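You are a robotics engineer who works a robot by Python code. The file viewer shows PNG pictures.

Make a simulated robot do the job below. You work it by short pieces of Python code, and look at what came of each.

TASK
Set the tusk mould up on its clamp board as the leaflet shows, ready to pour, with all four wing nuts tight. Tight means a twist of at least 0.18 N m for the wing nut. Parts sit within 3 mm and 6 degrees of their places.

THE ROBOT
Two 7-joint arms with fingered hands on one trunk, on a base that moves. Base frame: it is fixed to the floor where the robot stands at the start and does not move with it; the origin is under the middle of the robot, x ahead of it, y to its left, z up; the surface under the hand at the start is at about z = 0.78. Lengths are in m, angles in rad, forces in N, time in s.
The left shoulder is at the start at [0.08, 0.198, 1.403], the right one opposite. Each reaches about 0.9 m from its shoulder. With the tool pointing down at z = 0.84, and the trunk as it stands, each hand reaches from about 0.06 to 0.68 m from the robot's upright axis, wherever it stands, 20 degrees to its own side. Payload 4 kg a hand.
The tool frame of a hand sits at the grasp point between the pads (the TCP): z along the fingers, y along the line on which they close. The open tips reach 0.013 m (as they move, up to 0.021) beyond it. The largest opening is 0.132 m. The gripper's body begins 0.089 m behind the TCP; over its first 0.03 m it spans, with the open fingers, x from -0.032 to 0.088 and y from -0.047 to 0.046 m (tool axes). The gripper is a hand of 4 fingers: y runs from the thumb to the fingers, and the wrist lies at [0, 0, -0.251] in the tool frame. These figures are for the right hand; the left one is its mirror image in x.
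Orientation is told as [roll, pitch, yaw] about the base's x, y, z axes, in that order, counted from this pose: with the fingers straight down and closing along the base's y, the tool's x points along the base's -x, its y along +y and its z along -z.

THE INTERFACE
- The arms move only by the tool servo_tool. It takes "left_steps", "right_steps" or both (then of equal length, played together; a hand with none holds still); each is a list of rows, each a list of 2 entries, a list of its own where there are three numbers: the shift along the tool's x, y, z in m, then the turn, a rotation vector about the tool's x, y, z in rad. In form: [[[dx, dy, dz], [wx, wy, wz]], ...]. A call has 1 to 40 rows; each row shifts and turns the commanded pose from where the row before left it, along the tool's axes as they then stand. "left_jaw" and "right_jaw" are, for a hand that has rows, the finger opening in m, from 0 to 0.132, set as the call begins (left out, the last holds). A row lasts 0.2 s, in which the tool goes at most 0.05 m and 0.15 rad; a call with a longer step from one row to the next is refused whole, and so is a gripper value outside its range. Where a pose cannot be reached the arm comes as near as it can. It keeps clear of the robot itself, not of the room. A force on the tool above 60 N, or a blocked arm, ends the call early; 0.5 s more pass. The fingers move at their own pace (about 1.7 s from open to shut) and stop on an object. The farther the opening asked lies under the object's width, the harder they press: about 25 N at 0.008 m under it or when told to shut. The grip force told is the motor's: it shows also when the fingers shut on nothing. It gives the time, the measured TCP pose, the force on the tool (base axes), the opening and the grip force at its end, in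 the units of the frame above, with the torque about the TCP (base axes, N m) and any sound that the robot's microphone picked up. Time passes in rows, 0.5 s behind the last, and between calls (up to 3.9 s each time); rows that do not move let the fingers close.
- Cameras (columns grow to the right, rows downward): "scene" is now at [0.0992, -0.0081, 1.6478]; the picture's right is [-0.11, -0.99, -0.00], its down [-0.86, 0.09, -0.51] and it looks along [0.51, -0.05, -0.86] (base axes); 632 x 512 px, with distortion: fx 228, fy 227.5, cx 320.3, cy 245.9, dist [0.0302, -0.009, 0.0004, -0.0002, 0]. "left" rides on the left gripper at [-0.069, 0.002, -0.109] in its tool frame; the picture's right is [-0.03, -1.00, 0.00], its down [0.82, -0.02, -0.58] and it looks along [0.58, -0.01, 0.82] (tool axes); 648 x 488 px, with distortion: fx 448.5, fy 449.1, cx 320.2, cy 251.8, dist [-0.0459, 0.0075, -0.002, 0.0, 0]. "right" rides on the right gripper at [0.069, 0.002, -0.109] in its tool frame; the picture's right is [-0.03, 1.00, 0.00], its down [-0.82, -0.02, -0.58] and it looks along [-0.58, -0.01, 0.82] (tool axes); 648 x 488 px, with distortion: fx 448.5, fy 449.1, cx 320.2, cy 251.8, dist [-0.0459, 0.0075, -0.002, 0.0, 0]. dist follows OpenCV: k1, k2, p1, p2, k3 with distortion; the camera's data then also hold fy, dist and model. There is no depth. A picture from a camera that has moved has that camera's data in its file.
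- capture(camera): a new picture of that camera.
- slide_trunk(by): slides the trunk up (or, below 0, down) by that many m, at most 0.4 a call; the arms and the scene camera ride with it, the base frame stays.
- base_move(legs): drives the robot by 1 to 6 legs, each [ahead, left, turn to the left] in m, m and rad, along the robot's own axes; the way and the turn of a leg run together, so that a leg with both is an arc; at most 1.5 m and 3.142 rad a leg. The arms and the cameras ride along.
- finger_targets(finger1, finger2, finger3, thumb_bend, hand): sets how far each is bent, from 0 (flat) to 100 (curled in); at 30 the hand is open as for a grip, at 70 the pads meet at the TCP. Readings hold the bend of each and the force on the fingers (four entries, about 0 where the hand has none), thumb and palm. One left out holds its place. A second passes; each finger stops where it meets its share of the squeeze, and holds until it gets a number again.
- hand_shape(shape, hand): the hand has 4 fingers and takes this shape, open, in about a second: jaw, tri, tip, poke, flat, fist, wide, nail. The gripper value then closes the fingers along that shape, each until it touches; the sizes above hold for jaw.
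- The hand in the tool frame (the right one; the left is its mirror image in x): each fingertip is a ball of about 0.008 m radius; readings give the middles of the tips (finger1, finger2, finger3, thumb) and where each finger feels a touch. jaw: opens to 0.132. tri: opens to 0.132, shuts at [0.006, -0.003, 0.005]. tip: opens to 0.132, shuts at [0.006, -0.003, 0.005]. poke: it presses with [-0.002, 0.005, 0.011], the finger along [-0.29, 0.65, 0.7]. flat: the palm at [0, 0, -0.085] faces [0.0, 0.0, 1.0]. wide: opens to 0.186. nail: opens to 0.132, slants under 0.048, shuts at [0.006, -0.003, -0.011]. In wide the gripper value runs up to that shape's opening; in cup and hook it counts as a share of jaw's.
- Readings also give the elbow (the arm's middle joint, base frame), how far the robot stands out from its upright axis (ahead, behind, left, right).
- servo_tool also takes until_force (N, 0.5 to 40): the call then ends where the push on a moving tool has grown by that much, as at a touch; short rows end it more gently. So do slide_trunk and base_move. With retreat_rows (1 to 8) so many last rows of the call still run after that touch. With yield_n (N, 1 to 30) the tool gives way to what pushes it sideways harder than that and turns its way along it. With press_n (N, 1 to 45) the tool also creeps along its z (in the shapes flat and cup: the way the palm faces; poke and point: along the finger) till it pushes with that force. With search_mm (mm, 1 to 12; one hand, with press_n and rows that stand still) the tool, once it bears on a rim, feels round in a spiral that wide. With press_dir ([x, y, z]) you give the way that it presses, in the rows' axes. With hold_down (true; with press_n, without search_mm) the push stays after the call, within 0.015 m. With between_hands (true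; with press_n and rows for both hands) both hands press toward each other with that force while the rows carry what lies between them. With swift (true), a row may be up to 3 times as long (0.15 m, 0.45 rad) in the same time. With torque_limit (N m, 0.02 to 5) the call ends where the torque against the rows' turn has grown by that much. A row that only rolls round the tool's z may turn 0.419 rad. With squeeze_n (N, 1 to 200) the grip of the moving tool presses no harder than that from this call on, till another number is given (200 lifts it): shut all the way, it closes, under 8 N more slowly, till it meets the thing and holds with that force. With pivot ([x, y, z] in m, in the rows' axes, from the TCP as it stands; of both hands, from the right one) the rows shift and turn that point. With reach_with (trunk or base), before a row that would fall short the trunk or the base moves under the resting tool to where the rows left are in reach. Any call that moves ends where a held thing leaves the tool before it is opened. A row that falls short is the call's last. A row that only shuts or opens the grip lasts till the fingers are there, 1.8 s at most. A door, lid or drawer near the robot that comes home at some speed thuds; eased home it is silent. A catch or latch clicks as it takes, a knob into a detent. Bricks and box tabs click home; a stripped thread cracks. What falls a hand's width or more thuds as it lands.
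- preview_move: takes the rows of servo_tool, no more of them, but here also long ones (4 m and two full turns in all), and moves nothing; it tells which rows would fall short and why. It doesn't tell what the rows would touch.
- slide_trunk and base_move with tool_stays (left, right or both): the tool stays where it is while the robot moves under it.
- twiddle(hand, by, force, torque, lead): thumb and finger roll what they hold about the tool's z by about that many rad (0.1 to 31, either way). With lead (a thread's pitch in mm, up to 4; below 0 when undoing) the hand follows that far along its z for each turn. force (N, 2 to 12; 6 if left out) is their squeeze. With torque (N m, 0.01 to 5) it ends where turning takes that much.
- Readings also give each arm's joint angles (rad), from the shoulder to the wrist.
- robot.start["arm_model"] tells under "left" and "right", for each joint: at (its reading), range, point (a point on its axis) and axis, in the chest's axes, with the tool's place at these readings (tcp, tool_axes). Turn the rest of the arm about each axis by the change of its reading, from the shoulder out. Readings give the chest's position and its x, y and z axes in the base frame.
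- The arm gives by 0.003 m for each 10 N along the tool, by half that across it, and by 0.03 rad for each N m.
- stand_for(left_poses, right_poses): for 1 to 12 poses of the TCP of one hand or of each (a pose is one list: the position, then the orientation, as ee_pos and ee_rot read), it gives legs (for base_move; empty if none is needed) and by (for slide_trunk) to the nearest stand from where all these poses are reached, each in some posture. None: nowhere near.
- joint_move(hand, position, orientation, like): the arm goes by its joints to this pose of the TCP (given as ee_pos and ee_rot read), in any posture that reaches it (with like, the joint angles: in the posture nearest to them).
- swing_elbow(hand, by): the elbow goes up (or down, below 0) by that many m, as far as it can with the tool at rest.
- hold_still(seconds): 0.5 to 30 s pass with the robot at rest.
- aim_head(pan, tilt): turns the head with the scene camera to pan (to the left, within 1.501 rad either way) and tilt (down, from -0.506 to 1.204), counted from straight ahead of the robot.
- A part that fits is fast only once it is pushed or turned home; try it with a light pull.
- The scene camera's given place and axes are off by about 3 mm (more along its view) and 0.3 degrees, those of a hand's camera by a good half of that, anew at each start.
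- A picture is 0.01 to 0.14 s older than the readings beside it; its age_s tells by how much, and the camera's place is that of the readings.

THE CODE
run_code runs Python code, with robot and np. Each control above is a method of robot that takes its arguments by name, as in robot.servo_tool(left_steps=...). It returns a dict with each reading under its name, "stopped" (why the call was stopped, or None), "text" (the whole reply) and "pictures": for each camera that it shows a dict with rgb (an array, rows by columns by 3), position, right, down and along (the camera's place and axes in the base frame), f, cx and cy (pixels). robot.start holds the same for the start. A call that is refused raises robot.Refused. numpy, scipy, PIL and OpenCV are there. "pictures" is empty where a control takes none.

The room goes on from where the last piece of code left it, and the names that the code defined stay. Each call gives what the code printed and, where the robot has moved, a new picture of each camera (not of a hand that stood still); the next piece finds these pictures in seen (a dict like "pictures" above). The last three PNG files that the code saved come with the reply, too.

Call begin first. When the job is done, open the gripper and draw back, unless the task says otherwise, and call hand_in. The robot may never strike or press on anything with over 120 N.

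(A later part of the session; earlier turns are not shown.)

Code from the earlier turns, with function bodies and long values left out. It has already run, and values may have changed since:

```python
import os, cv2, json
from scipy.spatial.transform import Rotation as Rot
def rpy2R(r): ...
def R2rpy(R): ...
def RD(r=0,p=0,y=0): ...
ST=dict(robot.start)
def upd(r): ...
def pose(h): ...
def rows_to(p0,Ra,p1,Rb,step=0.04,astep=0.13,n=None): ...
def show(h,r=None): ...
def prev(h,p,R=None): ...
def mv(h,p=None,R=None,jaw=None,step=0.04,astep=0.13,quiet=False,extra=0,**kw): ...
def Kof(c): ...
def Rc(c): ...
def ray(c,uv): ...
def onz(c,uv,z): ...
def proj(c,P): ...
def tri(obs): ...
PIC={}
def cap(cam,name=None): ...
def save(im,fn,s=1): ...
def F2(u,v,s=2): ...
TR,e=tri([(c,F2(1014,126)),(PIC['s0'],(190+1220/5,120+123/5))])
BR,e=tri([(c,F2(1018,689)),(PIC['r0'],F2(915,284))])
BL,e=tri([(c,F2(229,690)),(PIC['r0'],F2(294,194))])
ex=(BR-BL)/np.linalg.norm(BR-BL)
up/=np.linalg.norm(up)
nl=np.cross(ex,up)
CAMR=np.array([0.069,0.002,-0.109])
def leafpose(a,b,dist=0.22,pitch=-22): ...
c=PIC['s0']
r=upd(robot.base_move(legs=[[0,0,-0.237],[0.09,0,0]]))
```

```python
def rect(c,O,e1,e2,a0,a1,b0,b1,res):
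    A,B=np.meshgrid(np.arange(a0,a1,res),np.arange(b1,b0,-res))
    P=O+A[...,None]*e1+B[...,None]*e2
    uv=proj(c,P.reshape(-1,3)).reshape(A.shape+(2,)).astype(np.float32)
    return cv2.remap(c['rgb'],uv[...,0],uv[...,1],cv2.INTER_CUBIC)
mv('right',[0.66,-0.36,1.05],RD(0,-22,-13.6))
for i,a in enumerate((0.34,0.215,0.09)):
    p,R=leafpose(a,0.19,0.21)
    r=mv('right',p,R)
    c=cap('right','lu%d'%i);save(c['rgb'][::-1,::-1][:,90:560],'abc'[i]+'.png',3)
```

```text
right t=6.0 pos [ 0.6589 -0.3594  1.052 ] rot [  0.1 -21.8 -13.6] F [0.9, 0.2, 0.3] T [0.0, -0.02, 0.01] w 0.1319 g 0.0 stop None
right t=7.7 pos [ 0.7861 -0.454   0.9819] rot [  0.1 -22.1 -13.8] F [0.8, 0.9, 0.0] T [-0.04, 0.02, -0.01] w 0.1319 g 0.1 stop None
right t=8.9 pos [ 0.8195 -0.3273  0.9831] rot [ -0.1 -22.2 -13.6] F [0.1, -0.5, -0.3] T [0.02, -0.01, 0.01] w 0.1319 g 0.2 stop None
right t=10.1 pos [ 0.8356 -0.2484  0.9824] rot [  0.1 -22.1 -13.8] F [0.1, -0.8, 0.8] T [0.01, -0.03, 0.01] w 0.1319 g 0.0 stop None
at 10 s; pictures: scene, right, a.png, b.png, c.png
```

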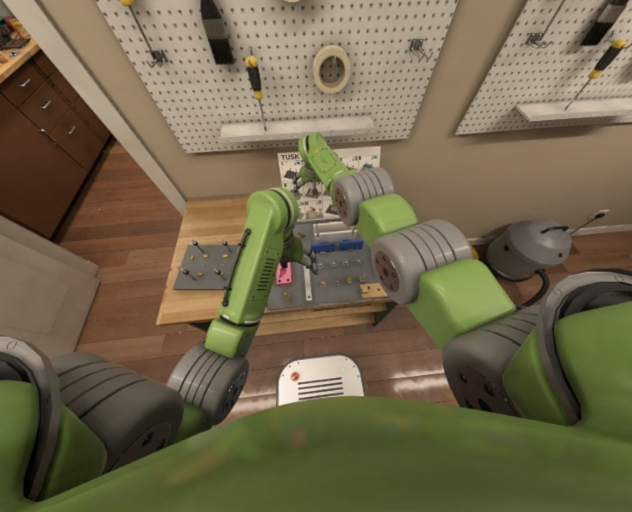

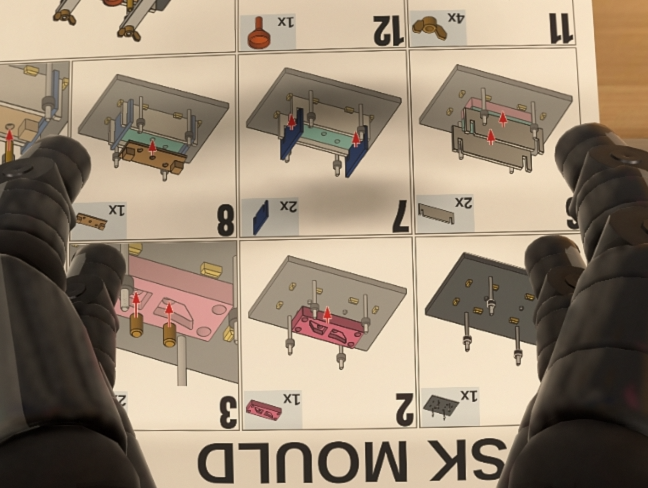

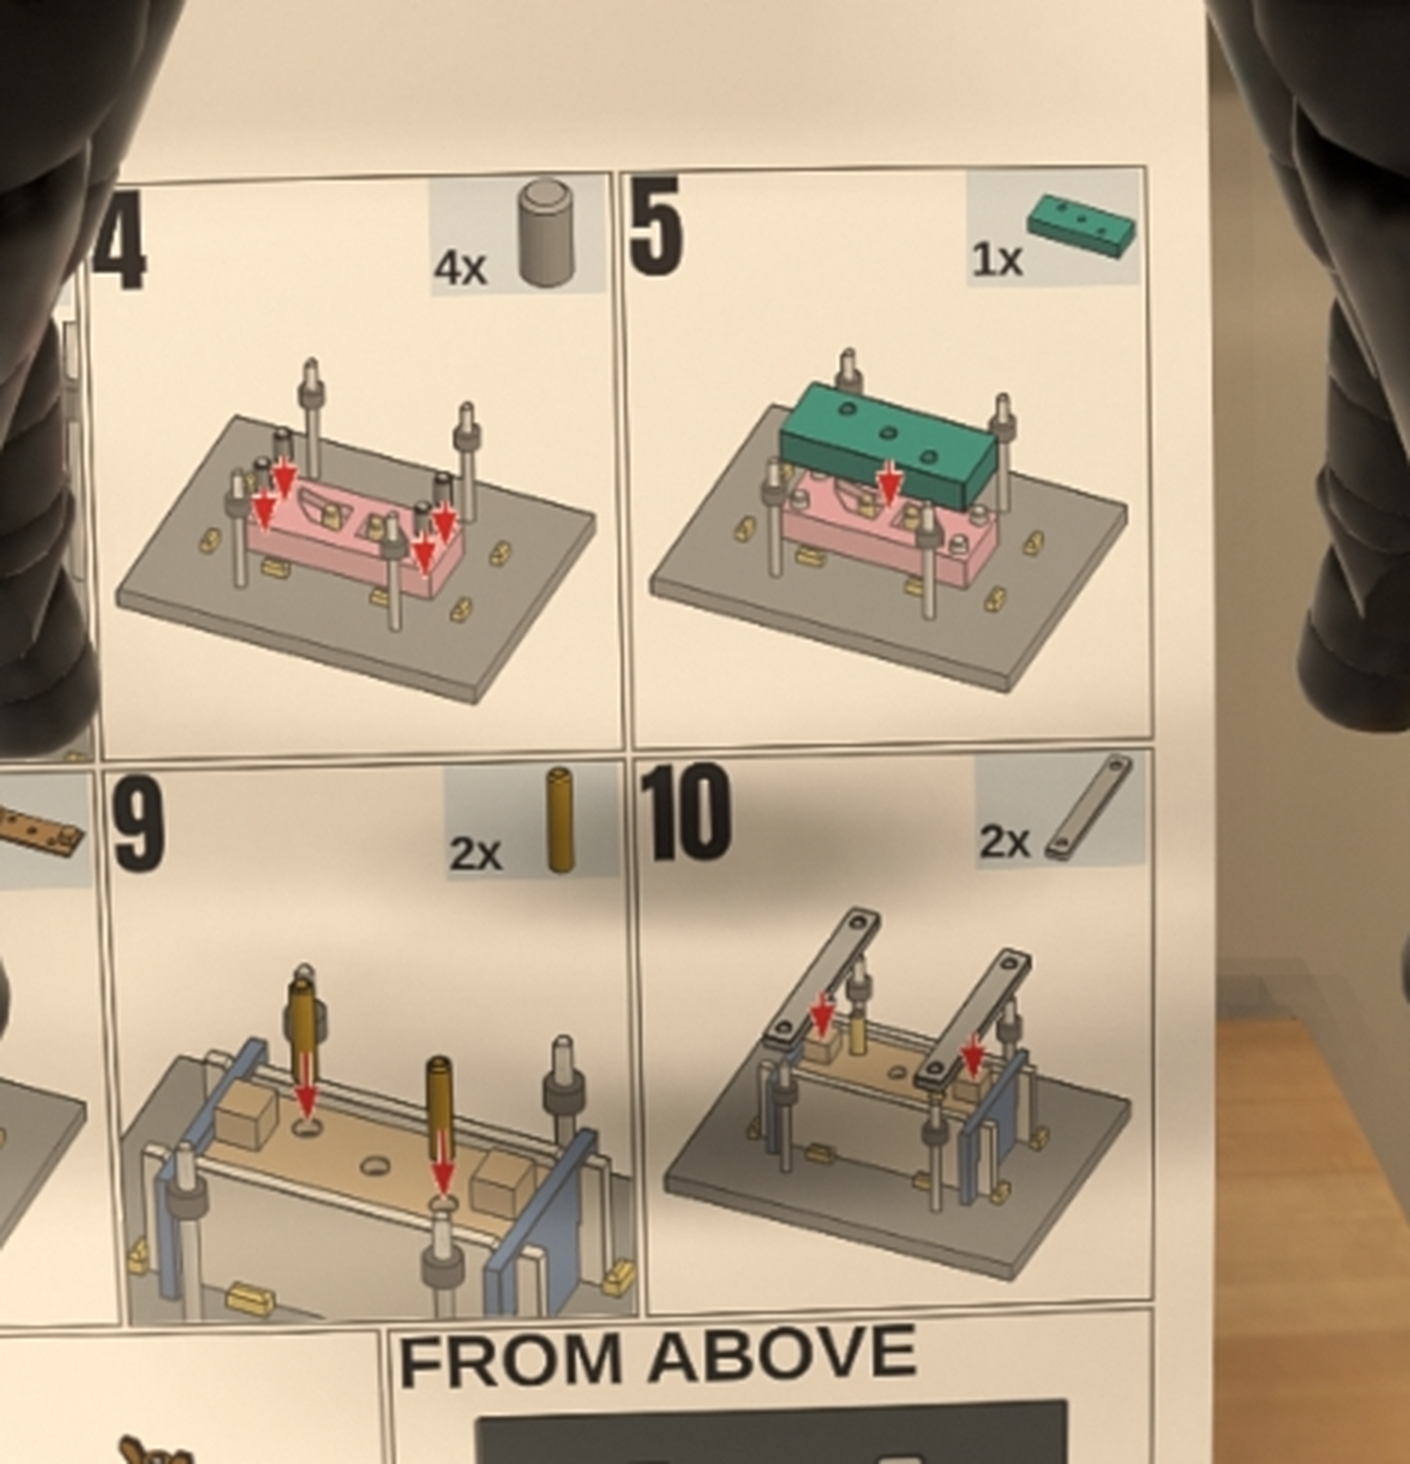

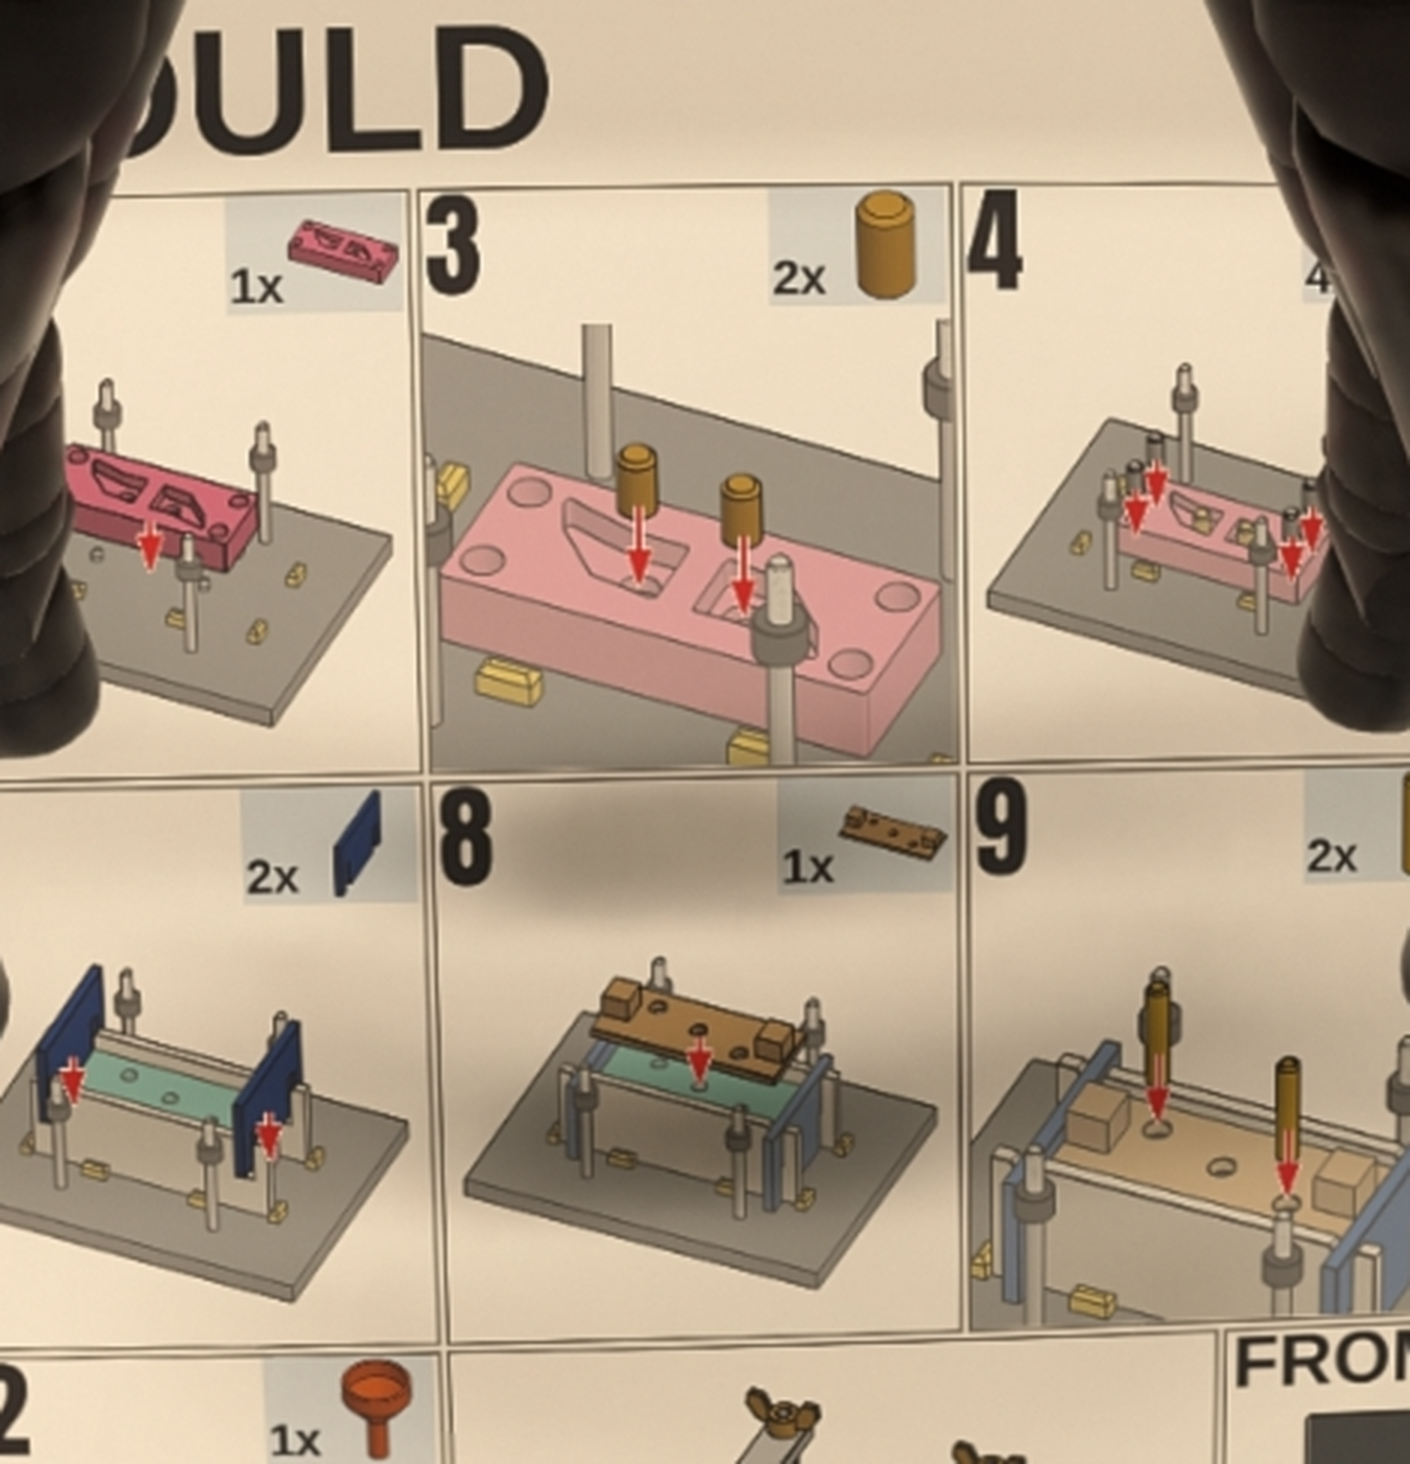

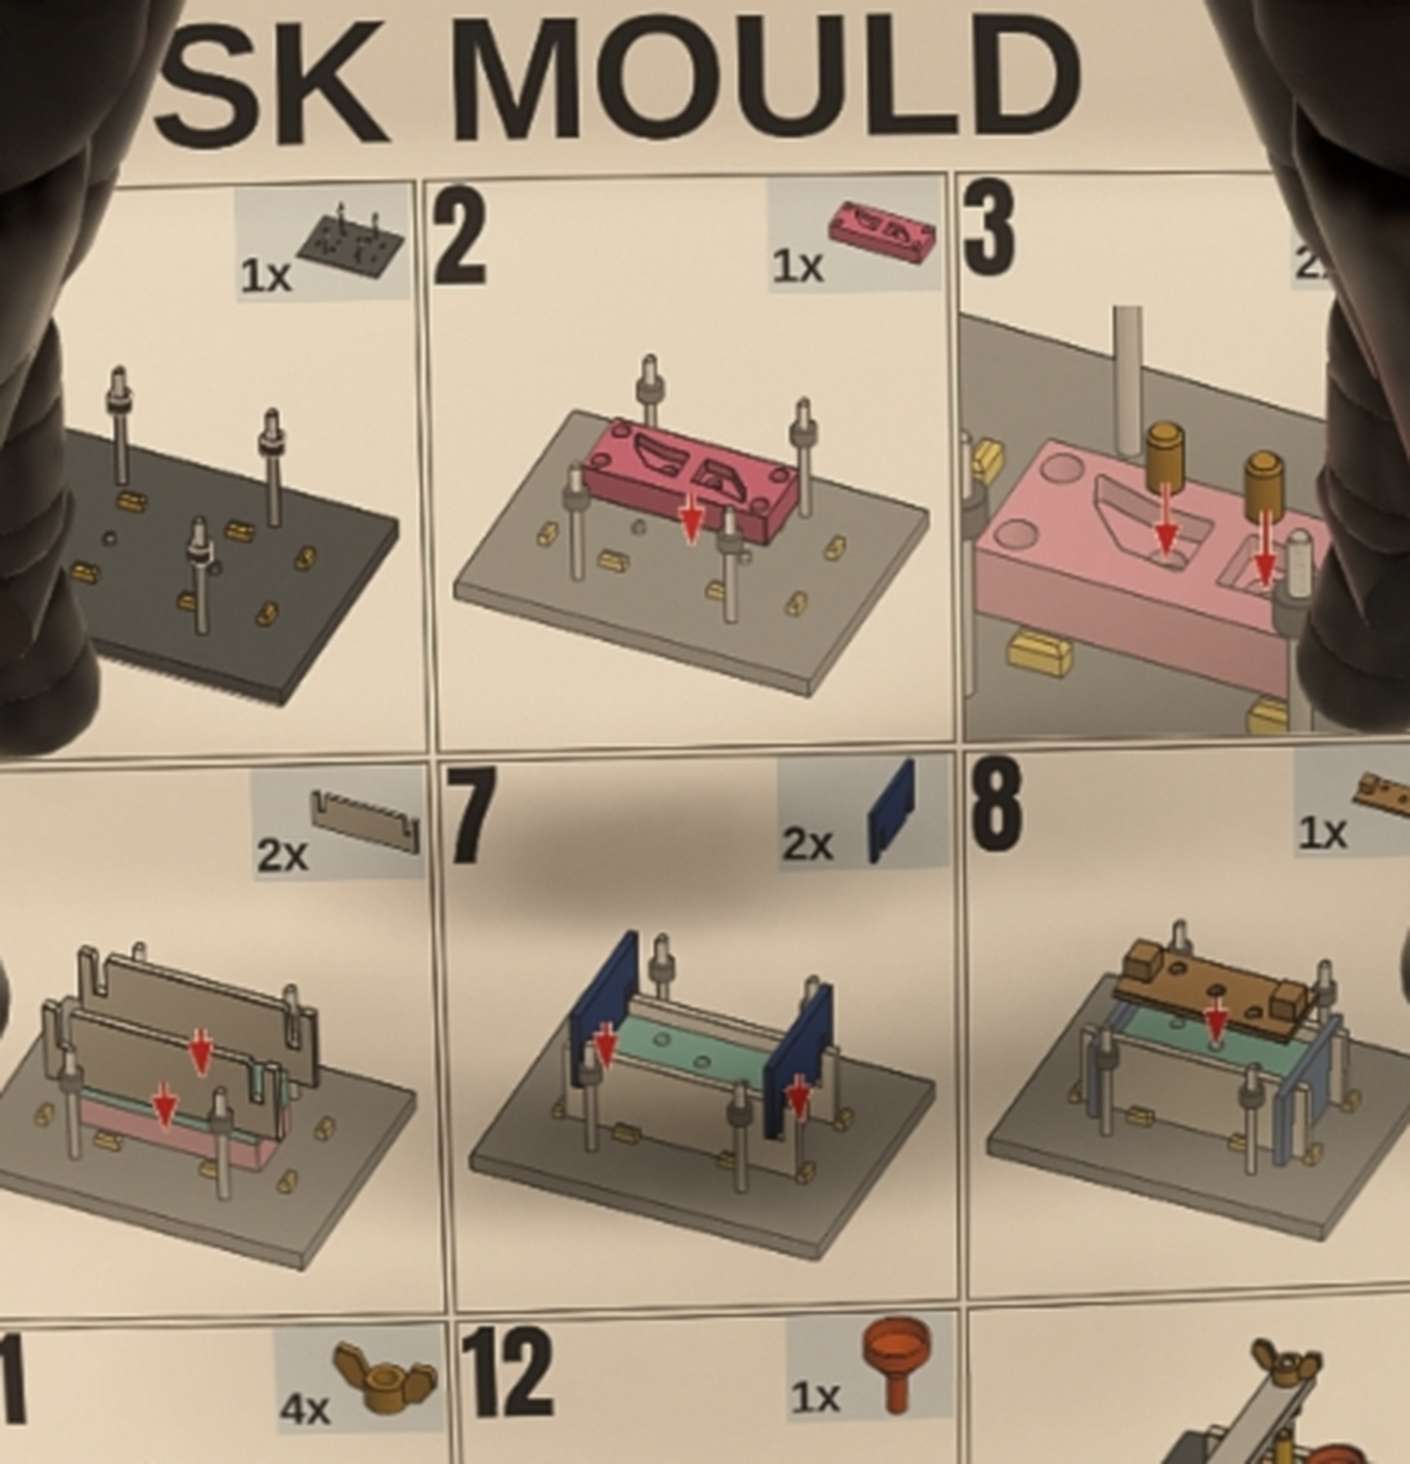

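```python
print(r['text'][:600]);print([l for l in r['text'].split('\n') if ':' not in l or 'short' in l])
def note(r):
    L=[l for l in r['text'].split('\n') if not any(l.startswith(k) for k in ('time','left_','right_','trunk travel','robot x','stands out','chest','head pan','right joints','left joints'))]
    if L: print('   NOTE:',' | '.join(L))
def show(h,r=None):
    r=r or ST
    print(h,'t=%.1f'%r['time'],'pos',np.array(r[h+'_ee_pos']),'rot',np.degrees(r[h+'_ee_rot']).round(1),'F',r[h+'_ft_force'],'T',r[h+'_wrist_torque'],'w',r[h+'_grip_width'],'g',r[h+'_grasp_force'],'stop',r['stopped']);note(r)
mv('right',[0.76,-0.33,1.0],RD(0,-12,-13.6))
for i,a in enumerate((0.12,0.30)):
    p,R=leafpose(a,0.10,0.24,-12);print(p)
    r=mv('right',p,R)
    c=cap('right','ll%d'%i);save(c['rgb'][::-1,::-1][150:460,60:590],'abc'[i]+'.png',3)
```

```text
time: 10.1
left_ee_pos: [0.4753, -0.0567, 1.0605]
left_ee_rot: [-0.001, 0.002, -0.234]
left_ft_force: [-0.6, 0.2, 0.1]
left_wrist_torque: [-0.04, -0.03, -0.01]
left_grip_width: 0.132
left_grasp_force: 0.1
left_shape: jaw
left_bend: [30.0, 30.0, 30.0, 30.0]
left_finger forces: [0.0, 0.1, 0.0, 0.1, 0.0, 0.1]
left_fingertips: [[-0.0178, 0.0741, 0.0048], [0.018, 0.0737, 0.0054], [0.017, -0.0742, 0.0055], [-0.018, -0.0748, 0.0059]]
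left_joint angles: [-0.442, -0.707, 1.641, 1.122, 1.868, 2.838, -2.403]
left_elbow: [0.248, 0.1237, 1.2032]
right_ee_pos: [0.8356, -0.2484, 0.9824]
right_ee_rot: [0.002,
['right hand out of reach, approached as far as the arm can: row 3 (row 3: the arm is stretched; short by 0.01 m and 0.0 rad)']
right t=11.5 pos [ 0.7595 -0.3295  1.001 ] rot [ -0.1 -12.1 -13.5] F [0.1, -0.5, 0.4] T [-0.02, 0.01, 0.0] w 0.1319 g 0.1 stop None
[ 0.7821 -0.2226  0.9369]
right t=12.9 pos [ 0.7811 -0.2219  0.9365] rot [ -0.2 -12.  -13.5] F [0.3, 0.8, -0.4] T [0.02, 0.0, -0.01] w 0.1319 g 0.0 stop None
[ 0.7399 -0.3976  0.9359]
right t=15.0 pos [ 0.7412 -0.3978  0.9376] rot [  0.1 -11.9 -13.6] F [0.5, 0.6, -0.3] T [-0.01, -0.01, -0.03] w 0.1319 g 0.0 stop None
at 15 s; pictures: scene, right, a.png, b.png
```

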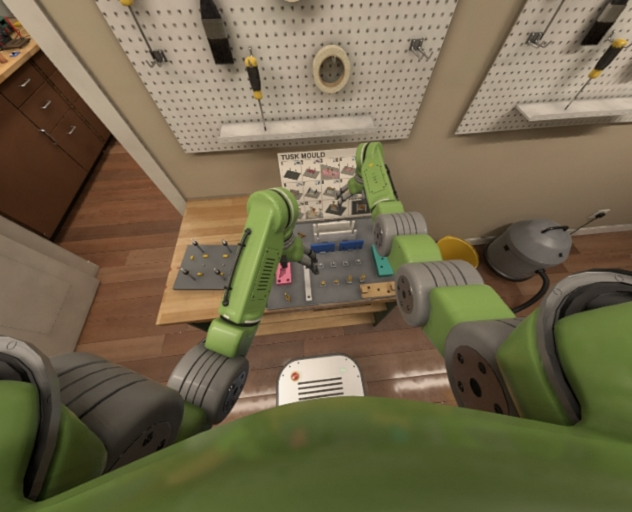

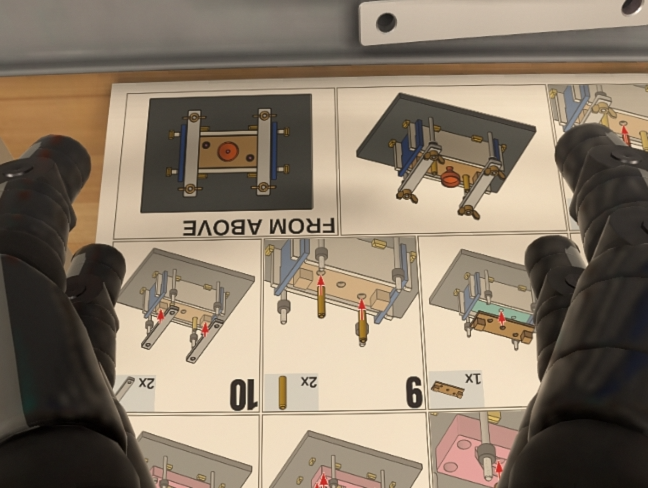

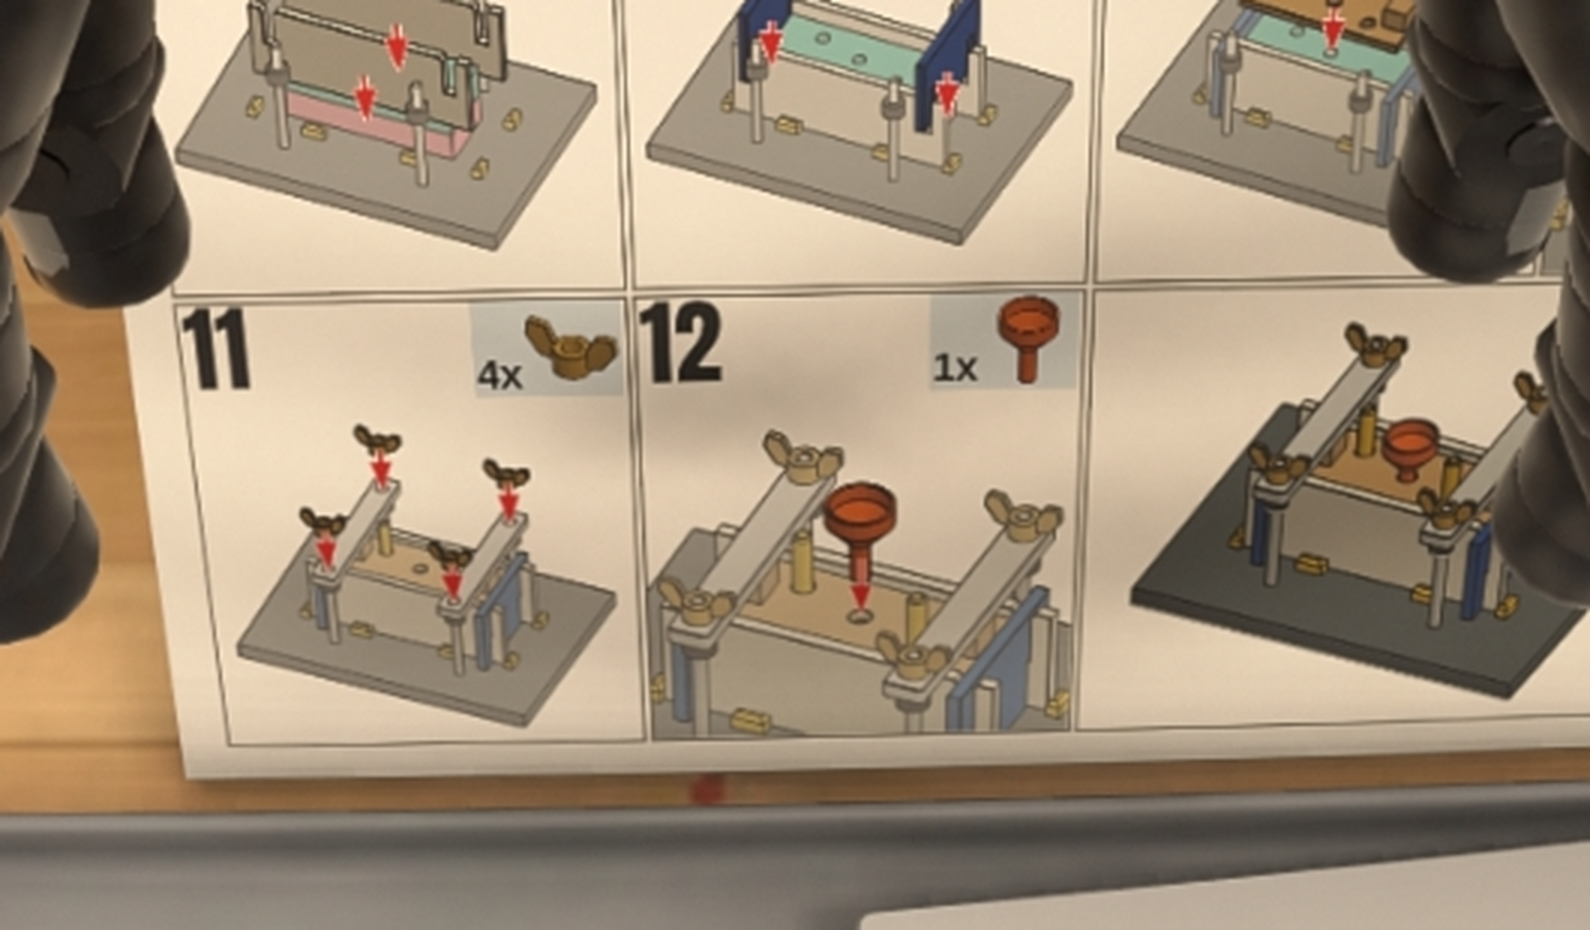

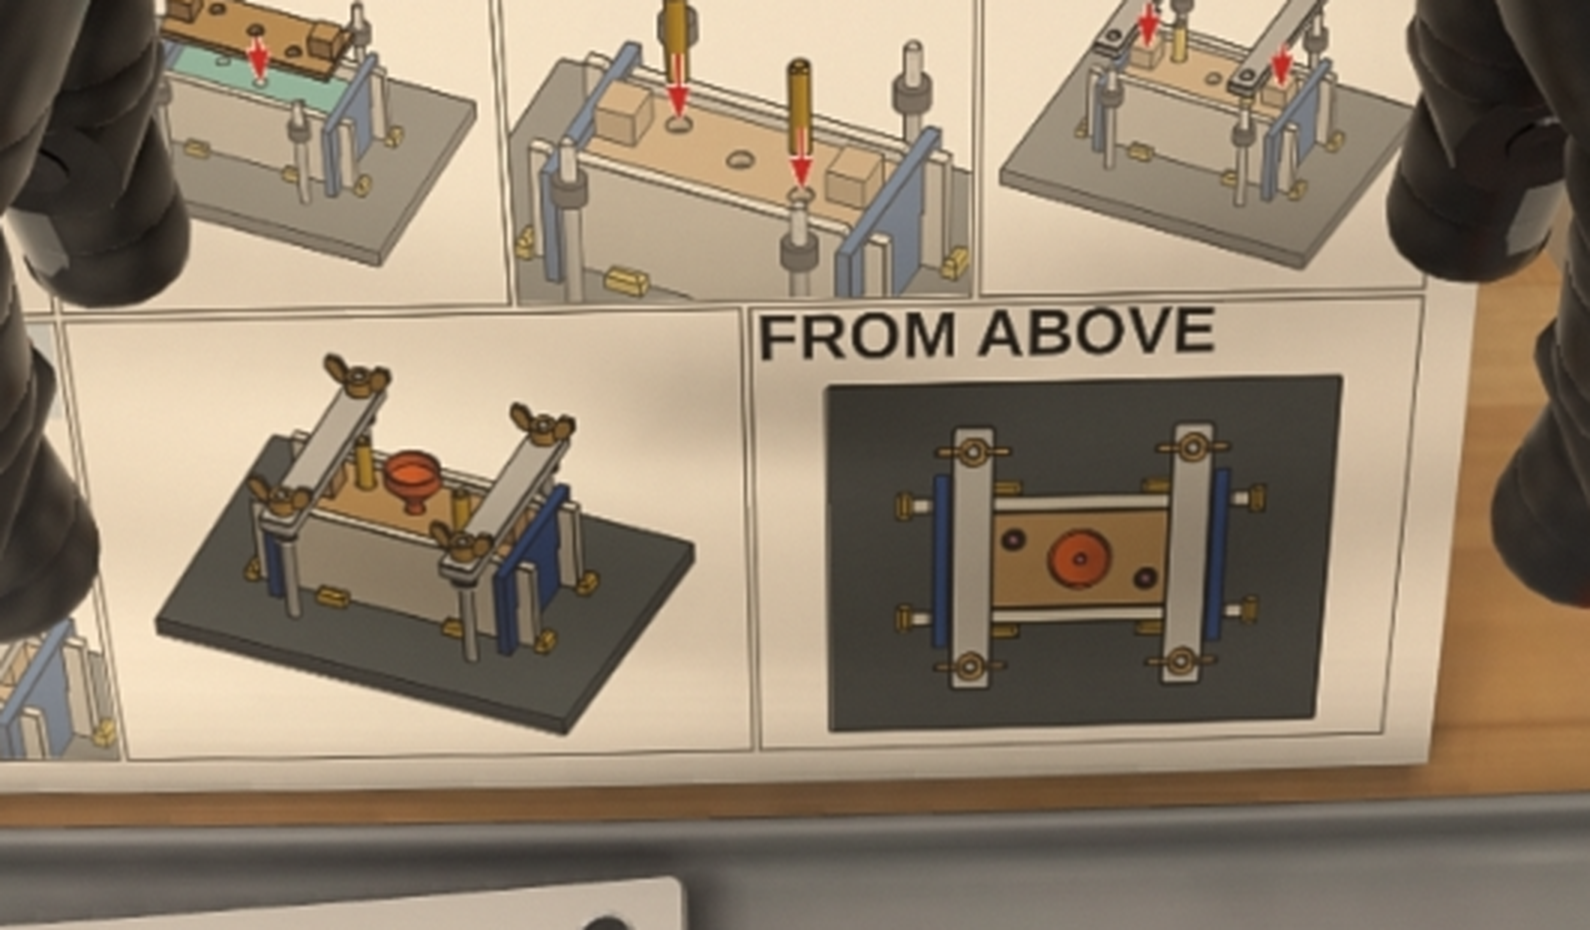

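```python
TH=np.radians(-13.6);RT=Rot.from_euler('z',TH).as_matrix()
def W(*p): return RT@np.array(p if len(p)>1 else p[0],float)
def T(p): return np.array(p,float)@RT
def RV(yaw=0,pitch=0,roll=0): return RT@RD(roll,pitch,yaw)
EX,EY,EZ=RT[:,0],RT[:,1],RT[:,2]
def tp(h):
    p,R=pose(h);return T(p),np.degrees(R2rpy(RT.T@R))
def show(h,r=None):
    r=r or ST;p,a=tp(h)
    print(h[0],'t=%.1f'%r['time'],'T',p,'rpy',a.round(1),'F',T(r[h+'_ft_force']).round(1),'M',T(r[h+'_wrist_torque']).round(2),'w',r[h+'_grip_width'],'g',r[h+'_grasp_force'],'stop',r['stopped'] or '');note(r)
def go(h,p,yaw=None,pitch=0,roll=0,**kw):
    return mv(h,W(p),None if yaw is None else RV(yaw,pitch,roll),**kw)
def base():
    x,y,a=ST['robot x, y, heading'];return T([x,y,0])[:2],np.degrees(a-TH)
show('left');show('right');print(base())
go('right',[0.68,-0.2,1.02],0,0)
go('left',[0.45,0.38,1.08],0)
c=cap('right','t1');save(c['rgb'][::-1,::-1],'a.png',2)
```

```text
l t=15.0 T [0.4757 0.0566 1.0601] rpy [-0.1  0.1  0.2] F [ 0.1  0.2 -0.5] M [ 0.   -0.01  0.  ] w 0.132 g 0.1 stop 
r t=15.0 T [ 0.814  -0.2124  0.9376] rpy [  0.1 -11.9   0. ] F [ 0.3  0.7 -0.3] M [-0.01 -0.01 -0.03] w 0.1319 g 0.0 stop 
(array([0.09  , 0.0005]), np.float64(0.3646749324779829))
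r t=16.4 T [ 0.6761 -0.2016  1.0164] rpy [ 0.2 -0.1  0.1] F [-0.2  0.1 -0.7] M [-0.01 -0.    0.01] w 0.1319 g 0.1 stop 
l t=18.0 T [0.4673 0.1258 1.0625] rpy [-0.1 -0.5  0.1] F [0.7 0.1 0. ] M [ 0.   -0.02  0.02] w 0.132 g 0.0 stop 
   NOTE: left hand out of reach, approached as far as the arm can: row 3 (row 3: joint 3, 6 at its end (1 is at the shoulder); short by 0.039 m and 0.0 rad)
at 18 s; pictures: scene, right, left, a.png
```

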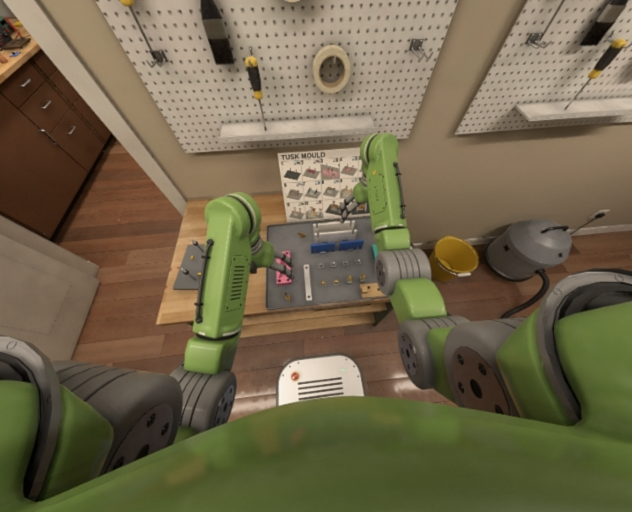

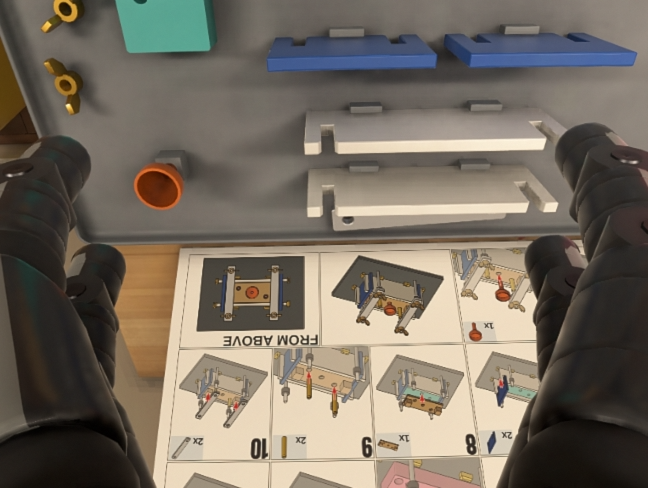

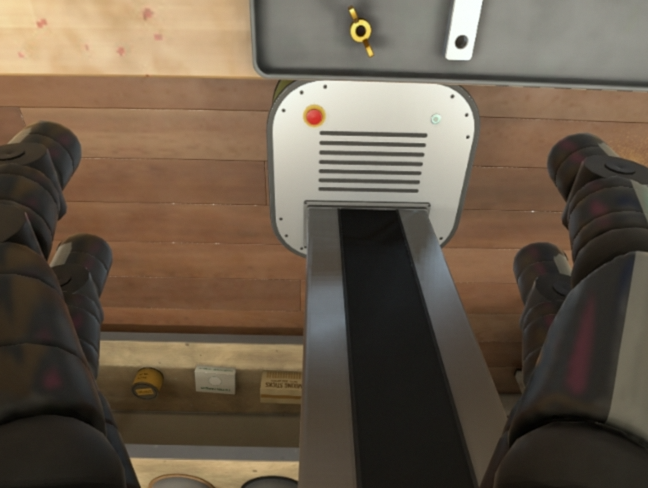

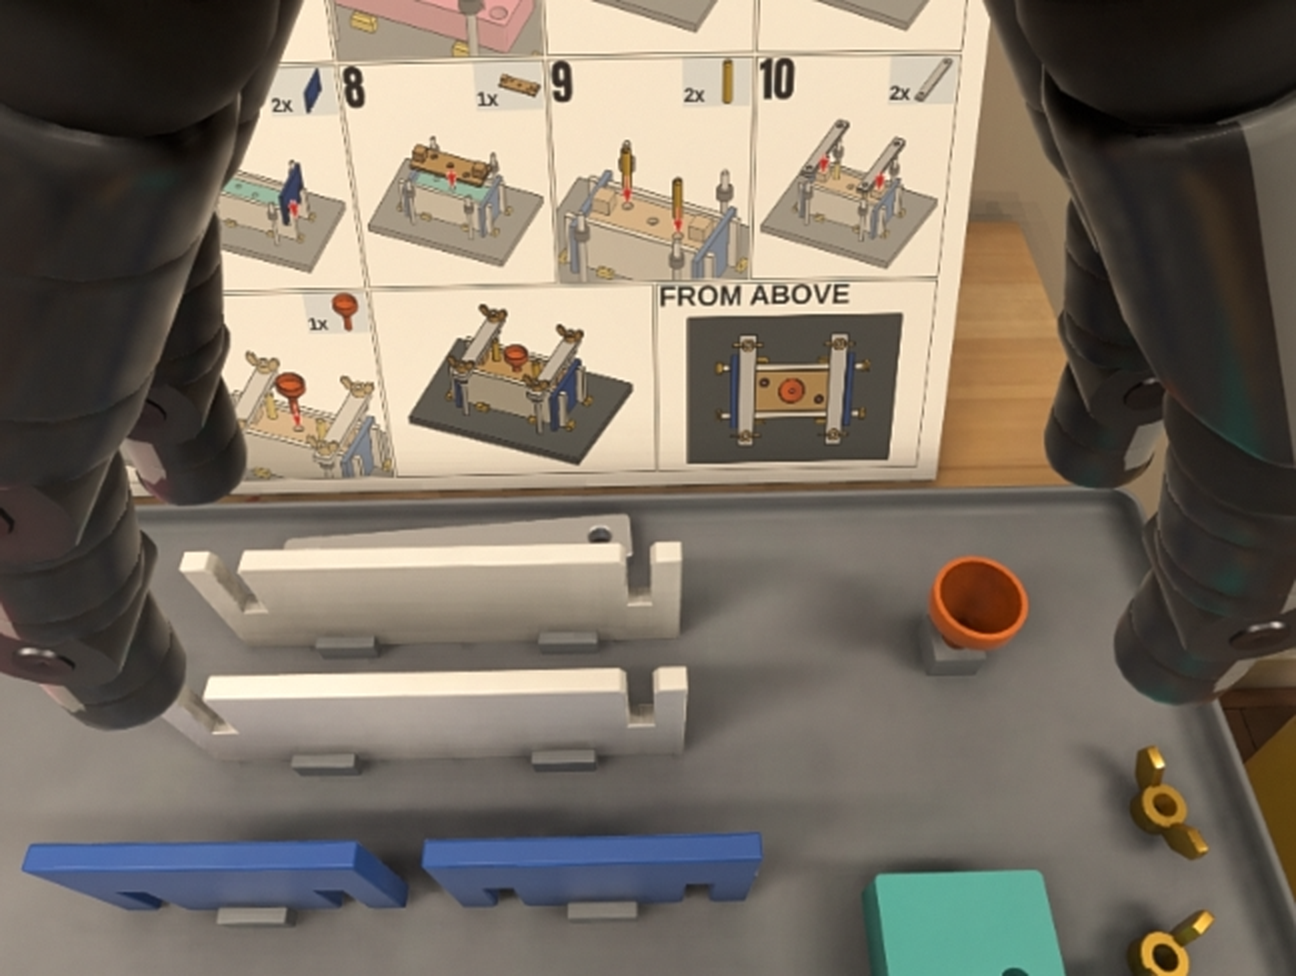

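```python
prev('left',W(0.55,0.2,1.02),RV(0))
go('left',[0.55,0.2,1.02],0)
r=prev('left',W(0.66,0.36,1.02),RV(0))
go('left',[0.66,0.36,1.02],0)
print(ST['left_joint angles'])
c=cap('left','b0');save(c['rgb'],'a.png',2)
```

```text
every row is in reach
left fingertips at the last pose, as now bent (base frame): [[0.618, 0.133, 1.014], [0.583, 0.141, 1.014], [0.548, -0.003, 1.014], [0.583, -0.011, 1.014]]
l t=19.0 T [0.5512 0.1993 1.0199] rpy [-0.2  0.6  0. ] F [-0.1 -0.   0.3] M [-0.05  0.02 -0.04] w 0.132 g 0.0 stop 
every row is in reach
left fingertips at the last pose, as now bent (base frame): [[0.761, 0.263, 1.016], [0.726, 0.272, 1.016], [0.692, 0.128, 1.015], [0.727, 0.119, 1.016]]
l t=21.0 T [0.6627 0.3584 1.0193] rpy [ 0.2 -0.5  0.1] F [-0.4 -0.4  0.1] M [ 0.    0.   -0.03] w 0.132 g 0.1 stop 
[0.312, 0.218, 1.073, 0.545, 2.299, 2.302, -2.726]
at 21 s; pictures: scene, left, a.png
```

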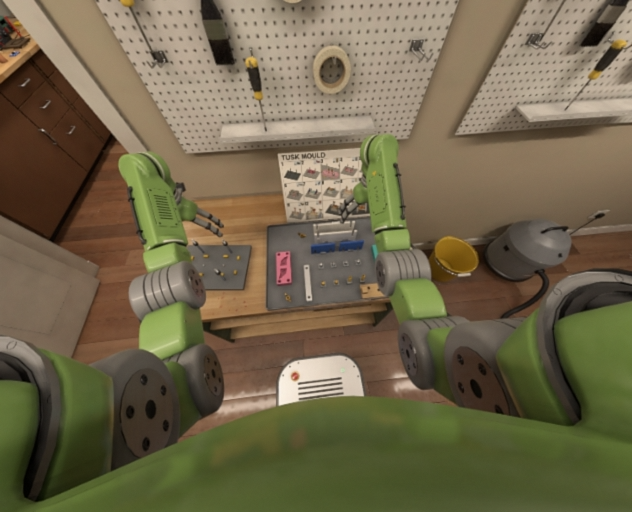

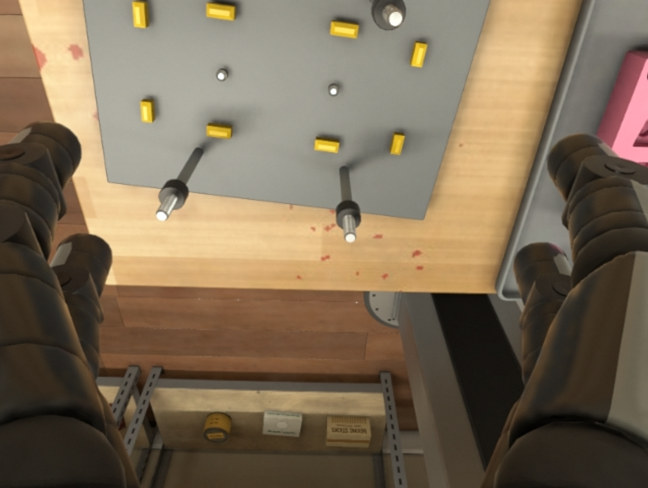

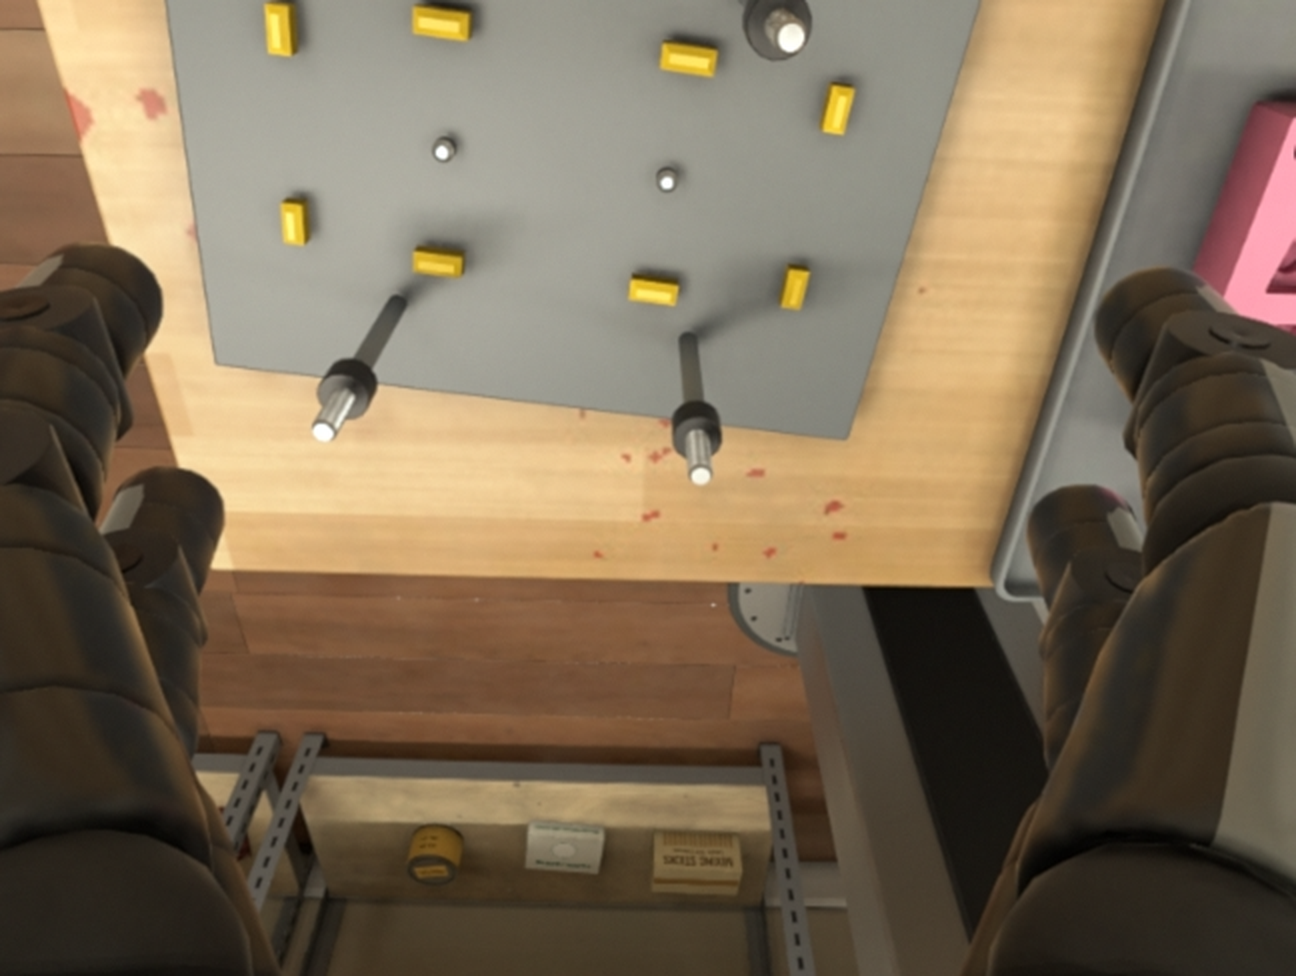

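```python
from scipy.optimize import least_squares
AM=robot.start['arm_model']
def fk(h,q):
    m=AM[h];R=np.eye(3);t=np.zeros(3);pts=[]
    for i in range(7):
        a=np.array(m['axis'][i]);a=a/np.linalg.norm(a);p=np.array(m['point'][i])
        pts.append(R@p+t)
        Ri=Rot.from_rotvec(a*(q[i]-m['at'][i])).as_matrix()
        t=R@(p-Ri@p)+t;R=R@Ri
    return R@np.array(m['tcp'])+t,R@np.array(m['tool_axes']).T,pts
def chest(): return np.array(ST['chest position']),np.array(ST['chest axes']).T
for h in ('left','right'):
    p,R,_=fk(h,ST[h+'_joint angles']);cp,cR=chest()
    print(cp+cR@p,pose(h)[0],Rot.from_matrix((cR@R).T@pose(h)[1]).as_rotvec())
    print(cp+cR.T@p)
def ik(h,pT,R,bxy,cz,q0=None):
    # pT in bench frame, R in world, chest at (bxy,cz), heading = bench
    rg=np.array(AM[h]['range']);q0=np.array(ST[h+'_joint angles'] if q0 is None else q0)
    pt=np.array(pT)-np.array([bxy[0],bxy[1],cz]);Rt=RT.T@R
    mid=rg.mean(1);hw=(rg[:,1]-rg[:,0])/2
    def f(q):
        p,Rq,_=fk(h,q);return np.r_[(p-pt)*100,Rot.from_matrix(Rq@Rt.T).as_rotvec()*30,0.1*((q-mid)/hw)**4]
    s=least_squares(f,np.clip(q0,rg[:,0]+1e-3,rg[:,1]-1e-3),bounds=(rg[:,0],rg[:,1]))
    return s.x,np.linalg.norm(s.fun[:6])/100,np.min(np.minimum(s.x-rg[:,0],rg[:,1]-s.x))
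for cz in (1.4,1.3,1.2):
  for z in (0.81,0.98):
    print('cz',cz,'z',z)
    for x in (0.3,0.4,0.5,0.6,0.7):
        print(x,[ '%5.2f'%(m if e<0.002 else -1) for y in (0.4,0.3,0.2,0.1,0,-0.1,-0.2,-0.3,-0.4,-0.5,-0.6) for q,e,m in [ik('right',[x,y,z],RV(0),(0,0),cz,[0,0,1,0.6,2.3,2.3,0])]])
```

```text
[0.7277 0.1928 1.0194] [0.7284 0.1925 1.0193] [-0.0012  0.001   0.0002]
[0.5652 0.4564 1.0235]
[ 0.6107 -0.3544  1.0185] [ 0.6125 -0.3532  1.0162] [ 0.0017  0.0025 -0.0014]
[ 0.7076 -0.0847  1.0224]
cz 1.4 z 0.81
0.3 ['-1.00', ' 0.15', ' 0.33', ' 0.40', ' 0.42', ' 0.40', ' 0.39', ' 0.40', ' 0.42', ' 0.40', ' 0.33']
0.4 ['-1.00', '-1.00', ' 0.24', ' 0.35', ' 0.40', ' 0.41', ' 0.42', ' 0.41', ' 0.40', ' 0.35', ' 0.24']
0.5 ['-1.00', '-1.00', '-1.00', ' 0.23', ' 0.32', ' 0.35', ' 0.37', ' 0.35', ' 0.31', ' 0.23', '-1.00']
0.6 ['-1.00', '-1.00', '-1.00', '-1.00', '-1.00', ' 0.20', ' 0.22', ' 0.20', '-1.00', '-1.00', '-1.00']
0.7 ['-1.00', '-1.00', '-1.00', '-1.00', '-1.00', '-1.00', '-1.00', '-1.00', '-1.00', '-1.00', '-1.00']
cz 1.4 z 0.98
0.3 ['-1.00', ' 0.53', ' 0.48', ' 0.36', ' 0.31', ' 0.25', ' 0.22', ' 0.25', ' 0.32', ' 0.36', ' 0.48']
0.4 ['-1.00', ' 0.45', ' 0.53', ' 0.43', ' 0.36', ' 0.35', ' 0.34', ' 0.35', ' 0.36', ' 0.44', ' 0.53']
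0.5 ['-1.00', '-1.00', ' 0.50', ' 0.53', ' 0.50', ' 0.42', ' 0.40', ' 0.42', ' 0.51', ' 0.53', ' 0.48']
0.6 ['-1.00', '-1.00', '-1.00', ' 0.42', ' 0.51', ' 0.52', ' 0.53', ' 0.52', ' 0.51', ' 0.40', '-1.00']
0.7 ['-1.00', '-1.00', '-1.00', '-1.00', '-1.00', '-1.00', ' 0.29', '-1.00', '-1.00', '-1.00', '-1.00']
cz 1.3 z 0.81
0.3 ['-1.00', ' 0.42', ' 0.52', ' 0.53', ' 0.52', ' 0.45', ' 0.44', ' 0.46', ' 0.53', ' 0.52', ' 0.50']
0.4 ['-1.00', ' 0.26', ' 0.50', ' 0.51', ' 0.52', ' 0.55', ' 0.56', ' 0.55', ' 0.52', ' 0.50', ' 0.49']
0.5 ['-1.00', '-1.00', ' 0.32', ' 0.49', ' 0.50', ' 0.50', ' 0.50', ' 0.50', ' 0.50', ' 0.48', ' 0.30']
0.6 ['-1.00', '-1.00', '-1.00', ' 0.20', ' 0.39', ' 0.46', ' 0.48', ' 0.45', ' 0.38', ' 0.18', '-1.00']
0.7 ['-1.00', '-1.00', '-1.00', '-1.00', '-1.00', '-1.00', '-1.00', '-1.00', '-1.00', '-1.00', '-1.00']
cz 1.3 z 0.98
0.3 [' 0.40', ' 0.41', ' 0.20', ' 0.00', '-1.00', '-1.00', '-1.00', '-1.00', '-1.00', ' 0.00', ' 0.22']
0.4 ['-1.00', ' 0.49', ' 0.37', ' 0.14', ' 0.00', '-1.00', '-1.00', '-1.00', ' 0.00', ' 0.16', ' 0.38']
0.5 ['-1.00', '-1.00', ' 0.46', ' 0.38', ' 0.24', ' 0.13', ' 0.09', ' 0.13', ' 0.25', ' 0.38', ' 0.46']
0.6 ['-1.00', '-1.00', '-1.00', ' 0.50', ' 0.42', ' 0.40', ' 0.39', ' 0.40', ' 0.43', ' 0.51', '-1.00']
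0.7 ['-1.00', '-1.00', '-1.00', '-1.00', '-1.00', ' 0.49', ' 0.55', ' 0.48', '-1.00', '-1.00', '-1.00']
cz 1.2 z 0.81
0.3 ['-1.00', ' 0.56', ' 0.39', ' 0.27', ' 0.19', ' 0.14', ' 0.12', ' 0.14', ' 0.19', ' 0.27', ' 0.39']
0.4 ['-1.00', ' 0.52', ' 0.55', ' 0.35', ' 0.27', ' 0.22', ' 0.21', ' 0.23', ' 0.28', ' 0.36', ' 0.54']
0.5 ['-1.00', '-1.00', ' 0.53', ' 0.54', ' 0.41', ' 0.34', ' 0.32', ' 0.34', ' 0.42', ' 0.54', ' 0.53']
0.6 ['-1.00', '-1.00', '-1.00', ' 0.49', ' 0.54', ' 0.55', ' 0.55', ' 0.55', ' 0.54', ' 0.48', '-1.00']
0.7 ['-1.00', '-1.00', '-1.00', '-1.00', '-1.00', ' 0.32', ' 0.38', ' 0.31', '-1.00', '-1.00', '-1.00']
cz 1.2 z 0.98
0.3 [' 0.44', ' 0.15', '-1.00', '-1.00', '-1.00', '-1.00', '-1.00', '-1.00', '-1.00', '-1.00', '-1.00']
0.4 ['-1.00', ' 0.26', ' 0.07', '-1.00', '-1.00', '-1.00', '-1.00', '-1.00', '-1.00', '-1.00', ' 0.08']
0.5 ['-1.00', '-1.00', ' 0.23', ' 0.08', '-1.00', '-1.00', '-1.00', '-1.00', '-1.00', ' 0.09', ' 0.24']
0.6 ['-1.00', '-1.00', '-1.00', ' 0.29', ' 0.18', ' 0.12', ' 0.10', ' 0.12', ' 0.18', ' 0.30', '-1.00']
0.7 ['-1.00', '-1.00', '-1.00', '-1.00', '-1.00', ' 0.40', ' 0.37', ' 0.41', '-1.00', '-1.00', '-1.00']
at 21 s; pictures: none, as the robot has not moved
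```

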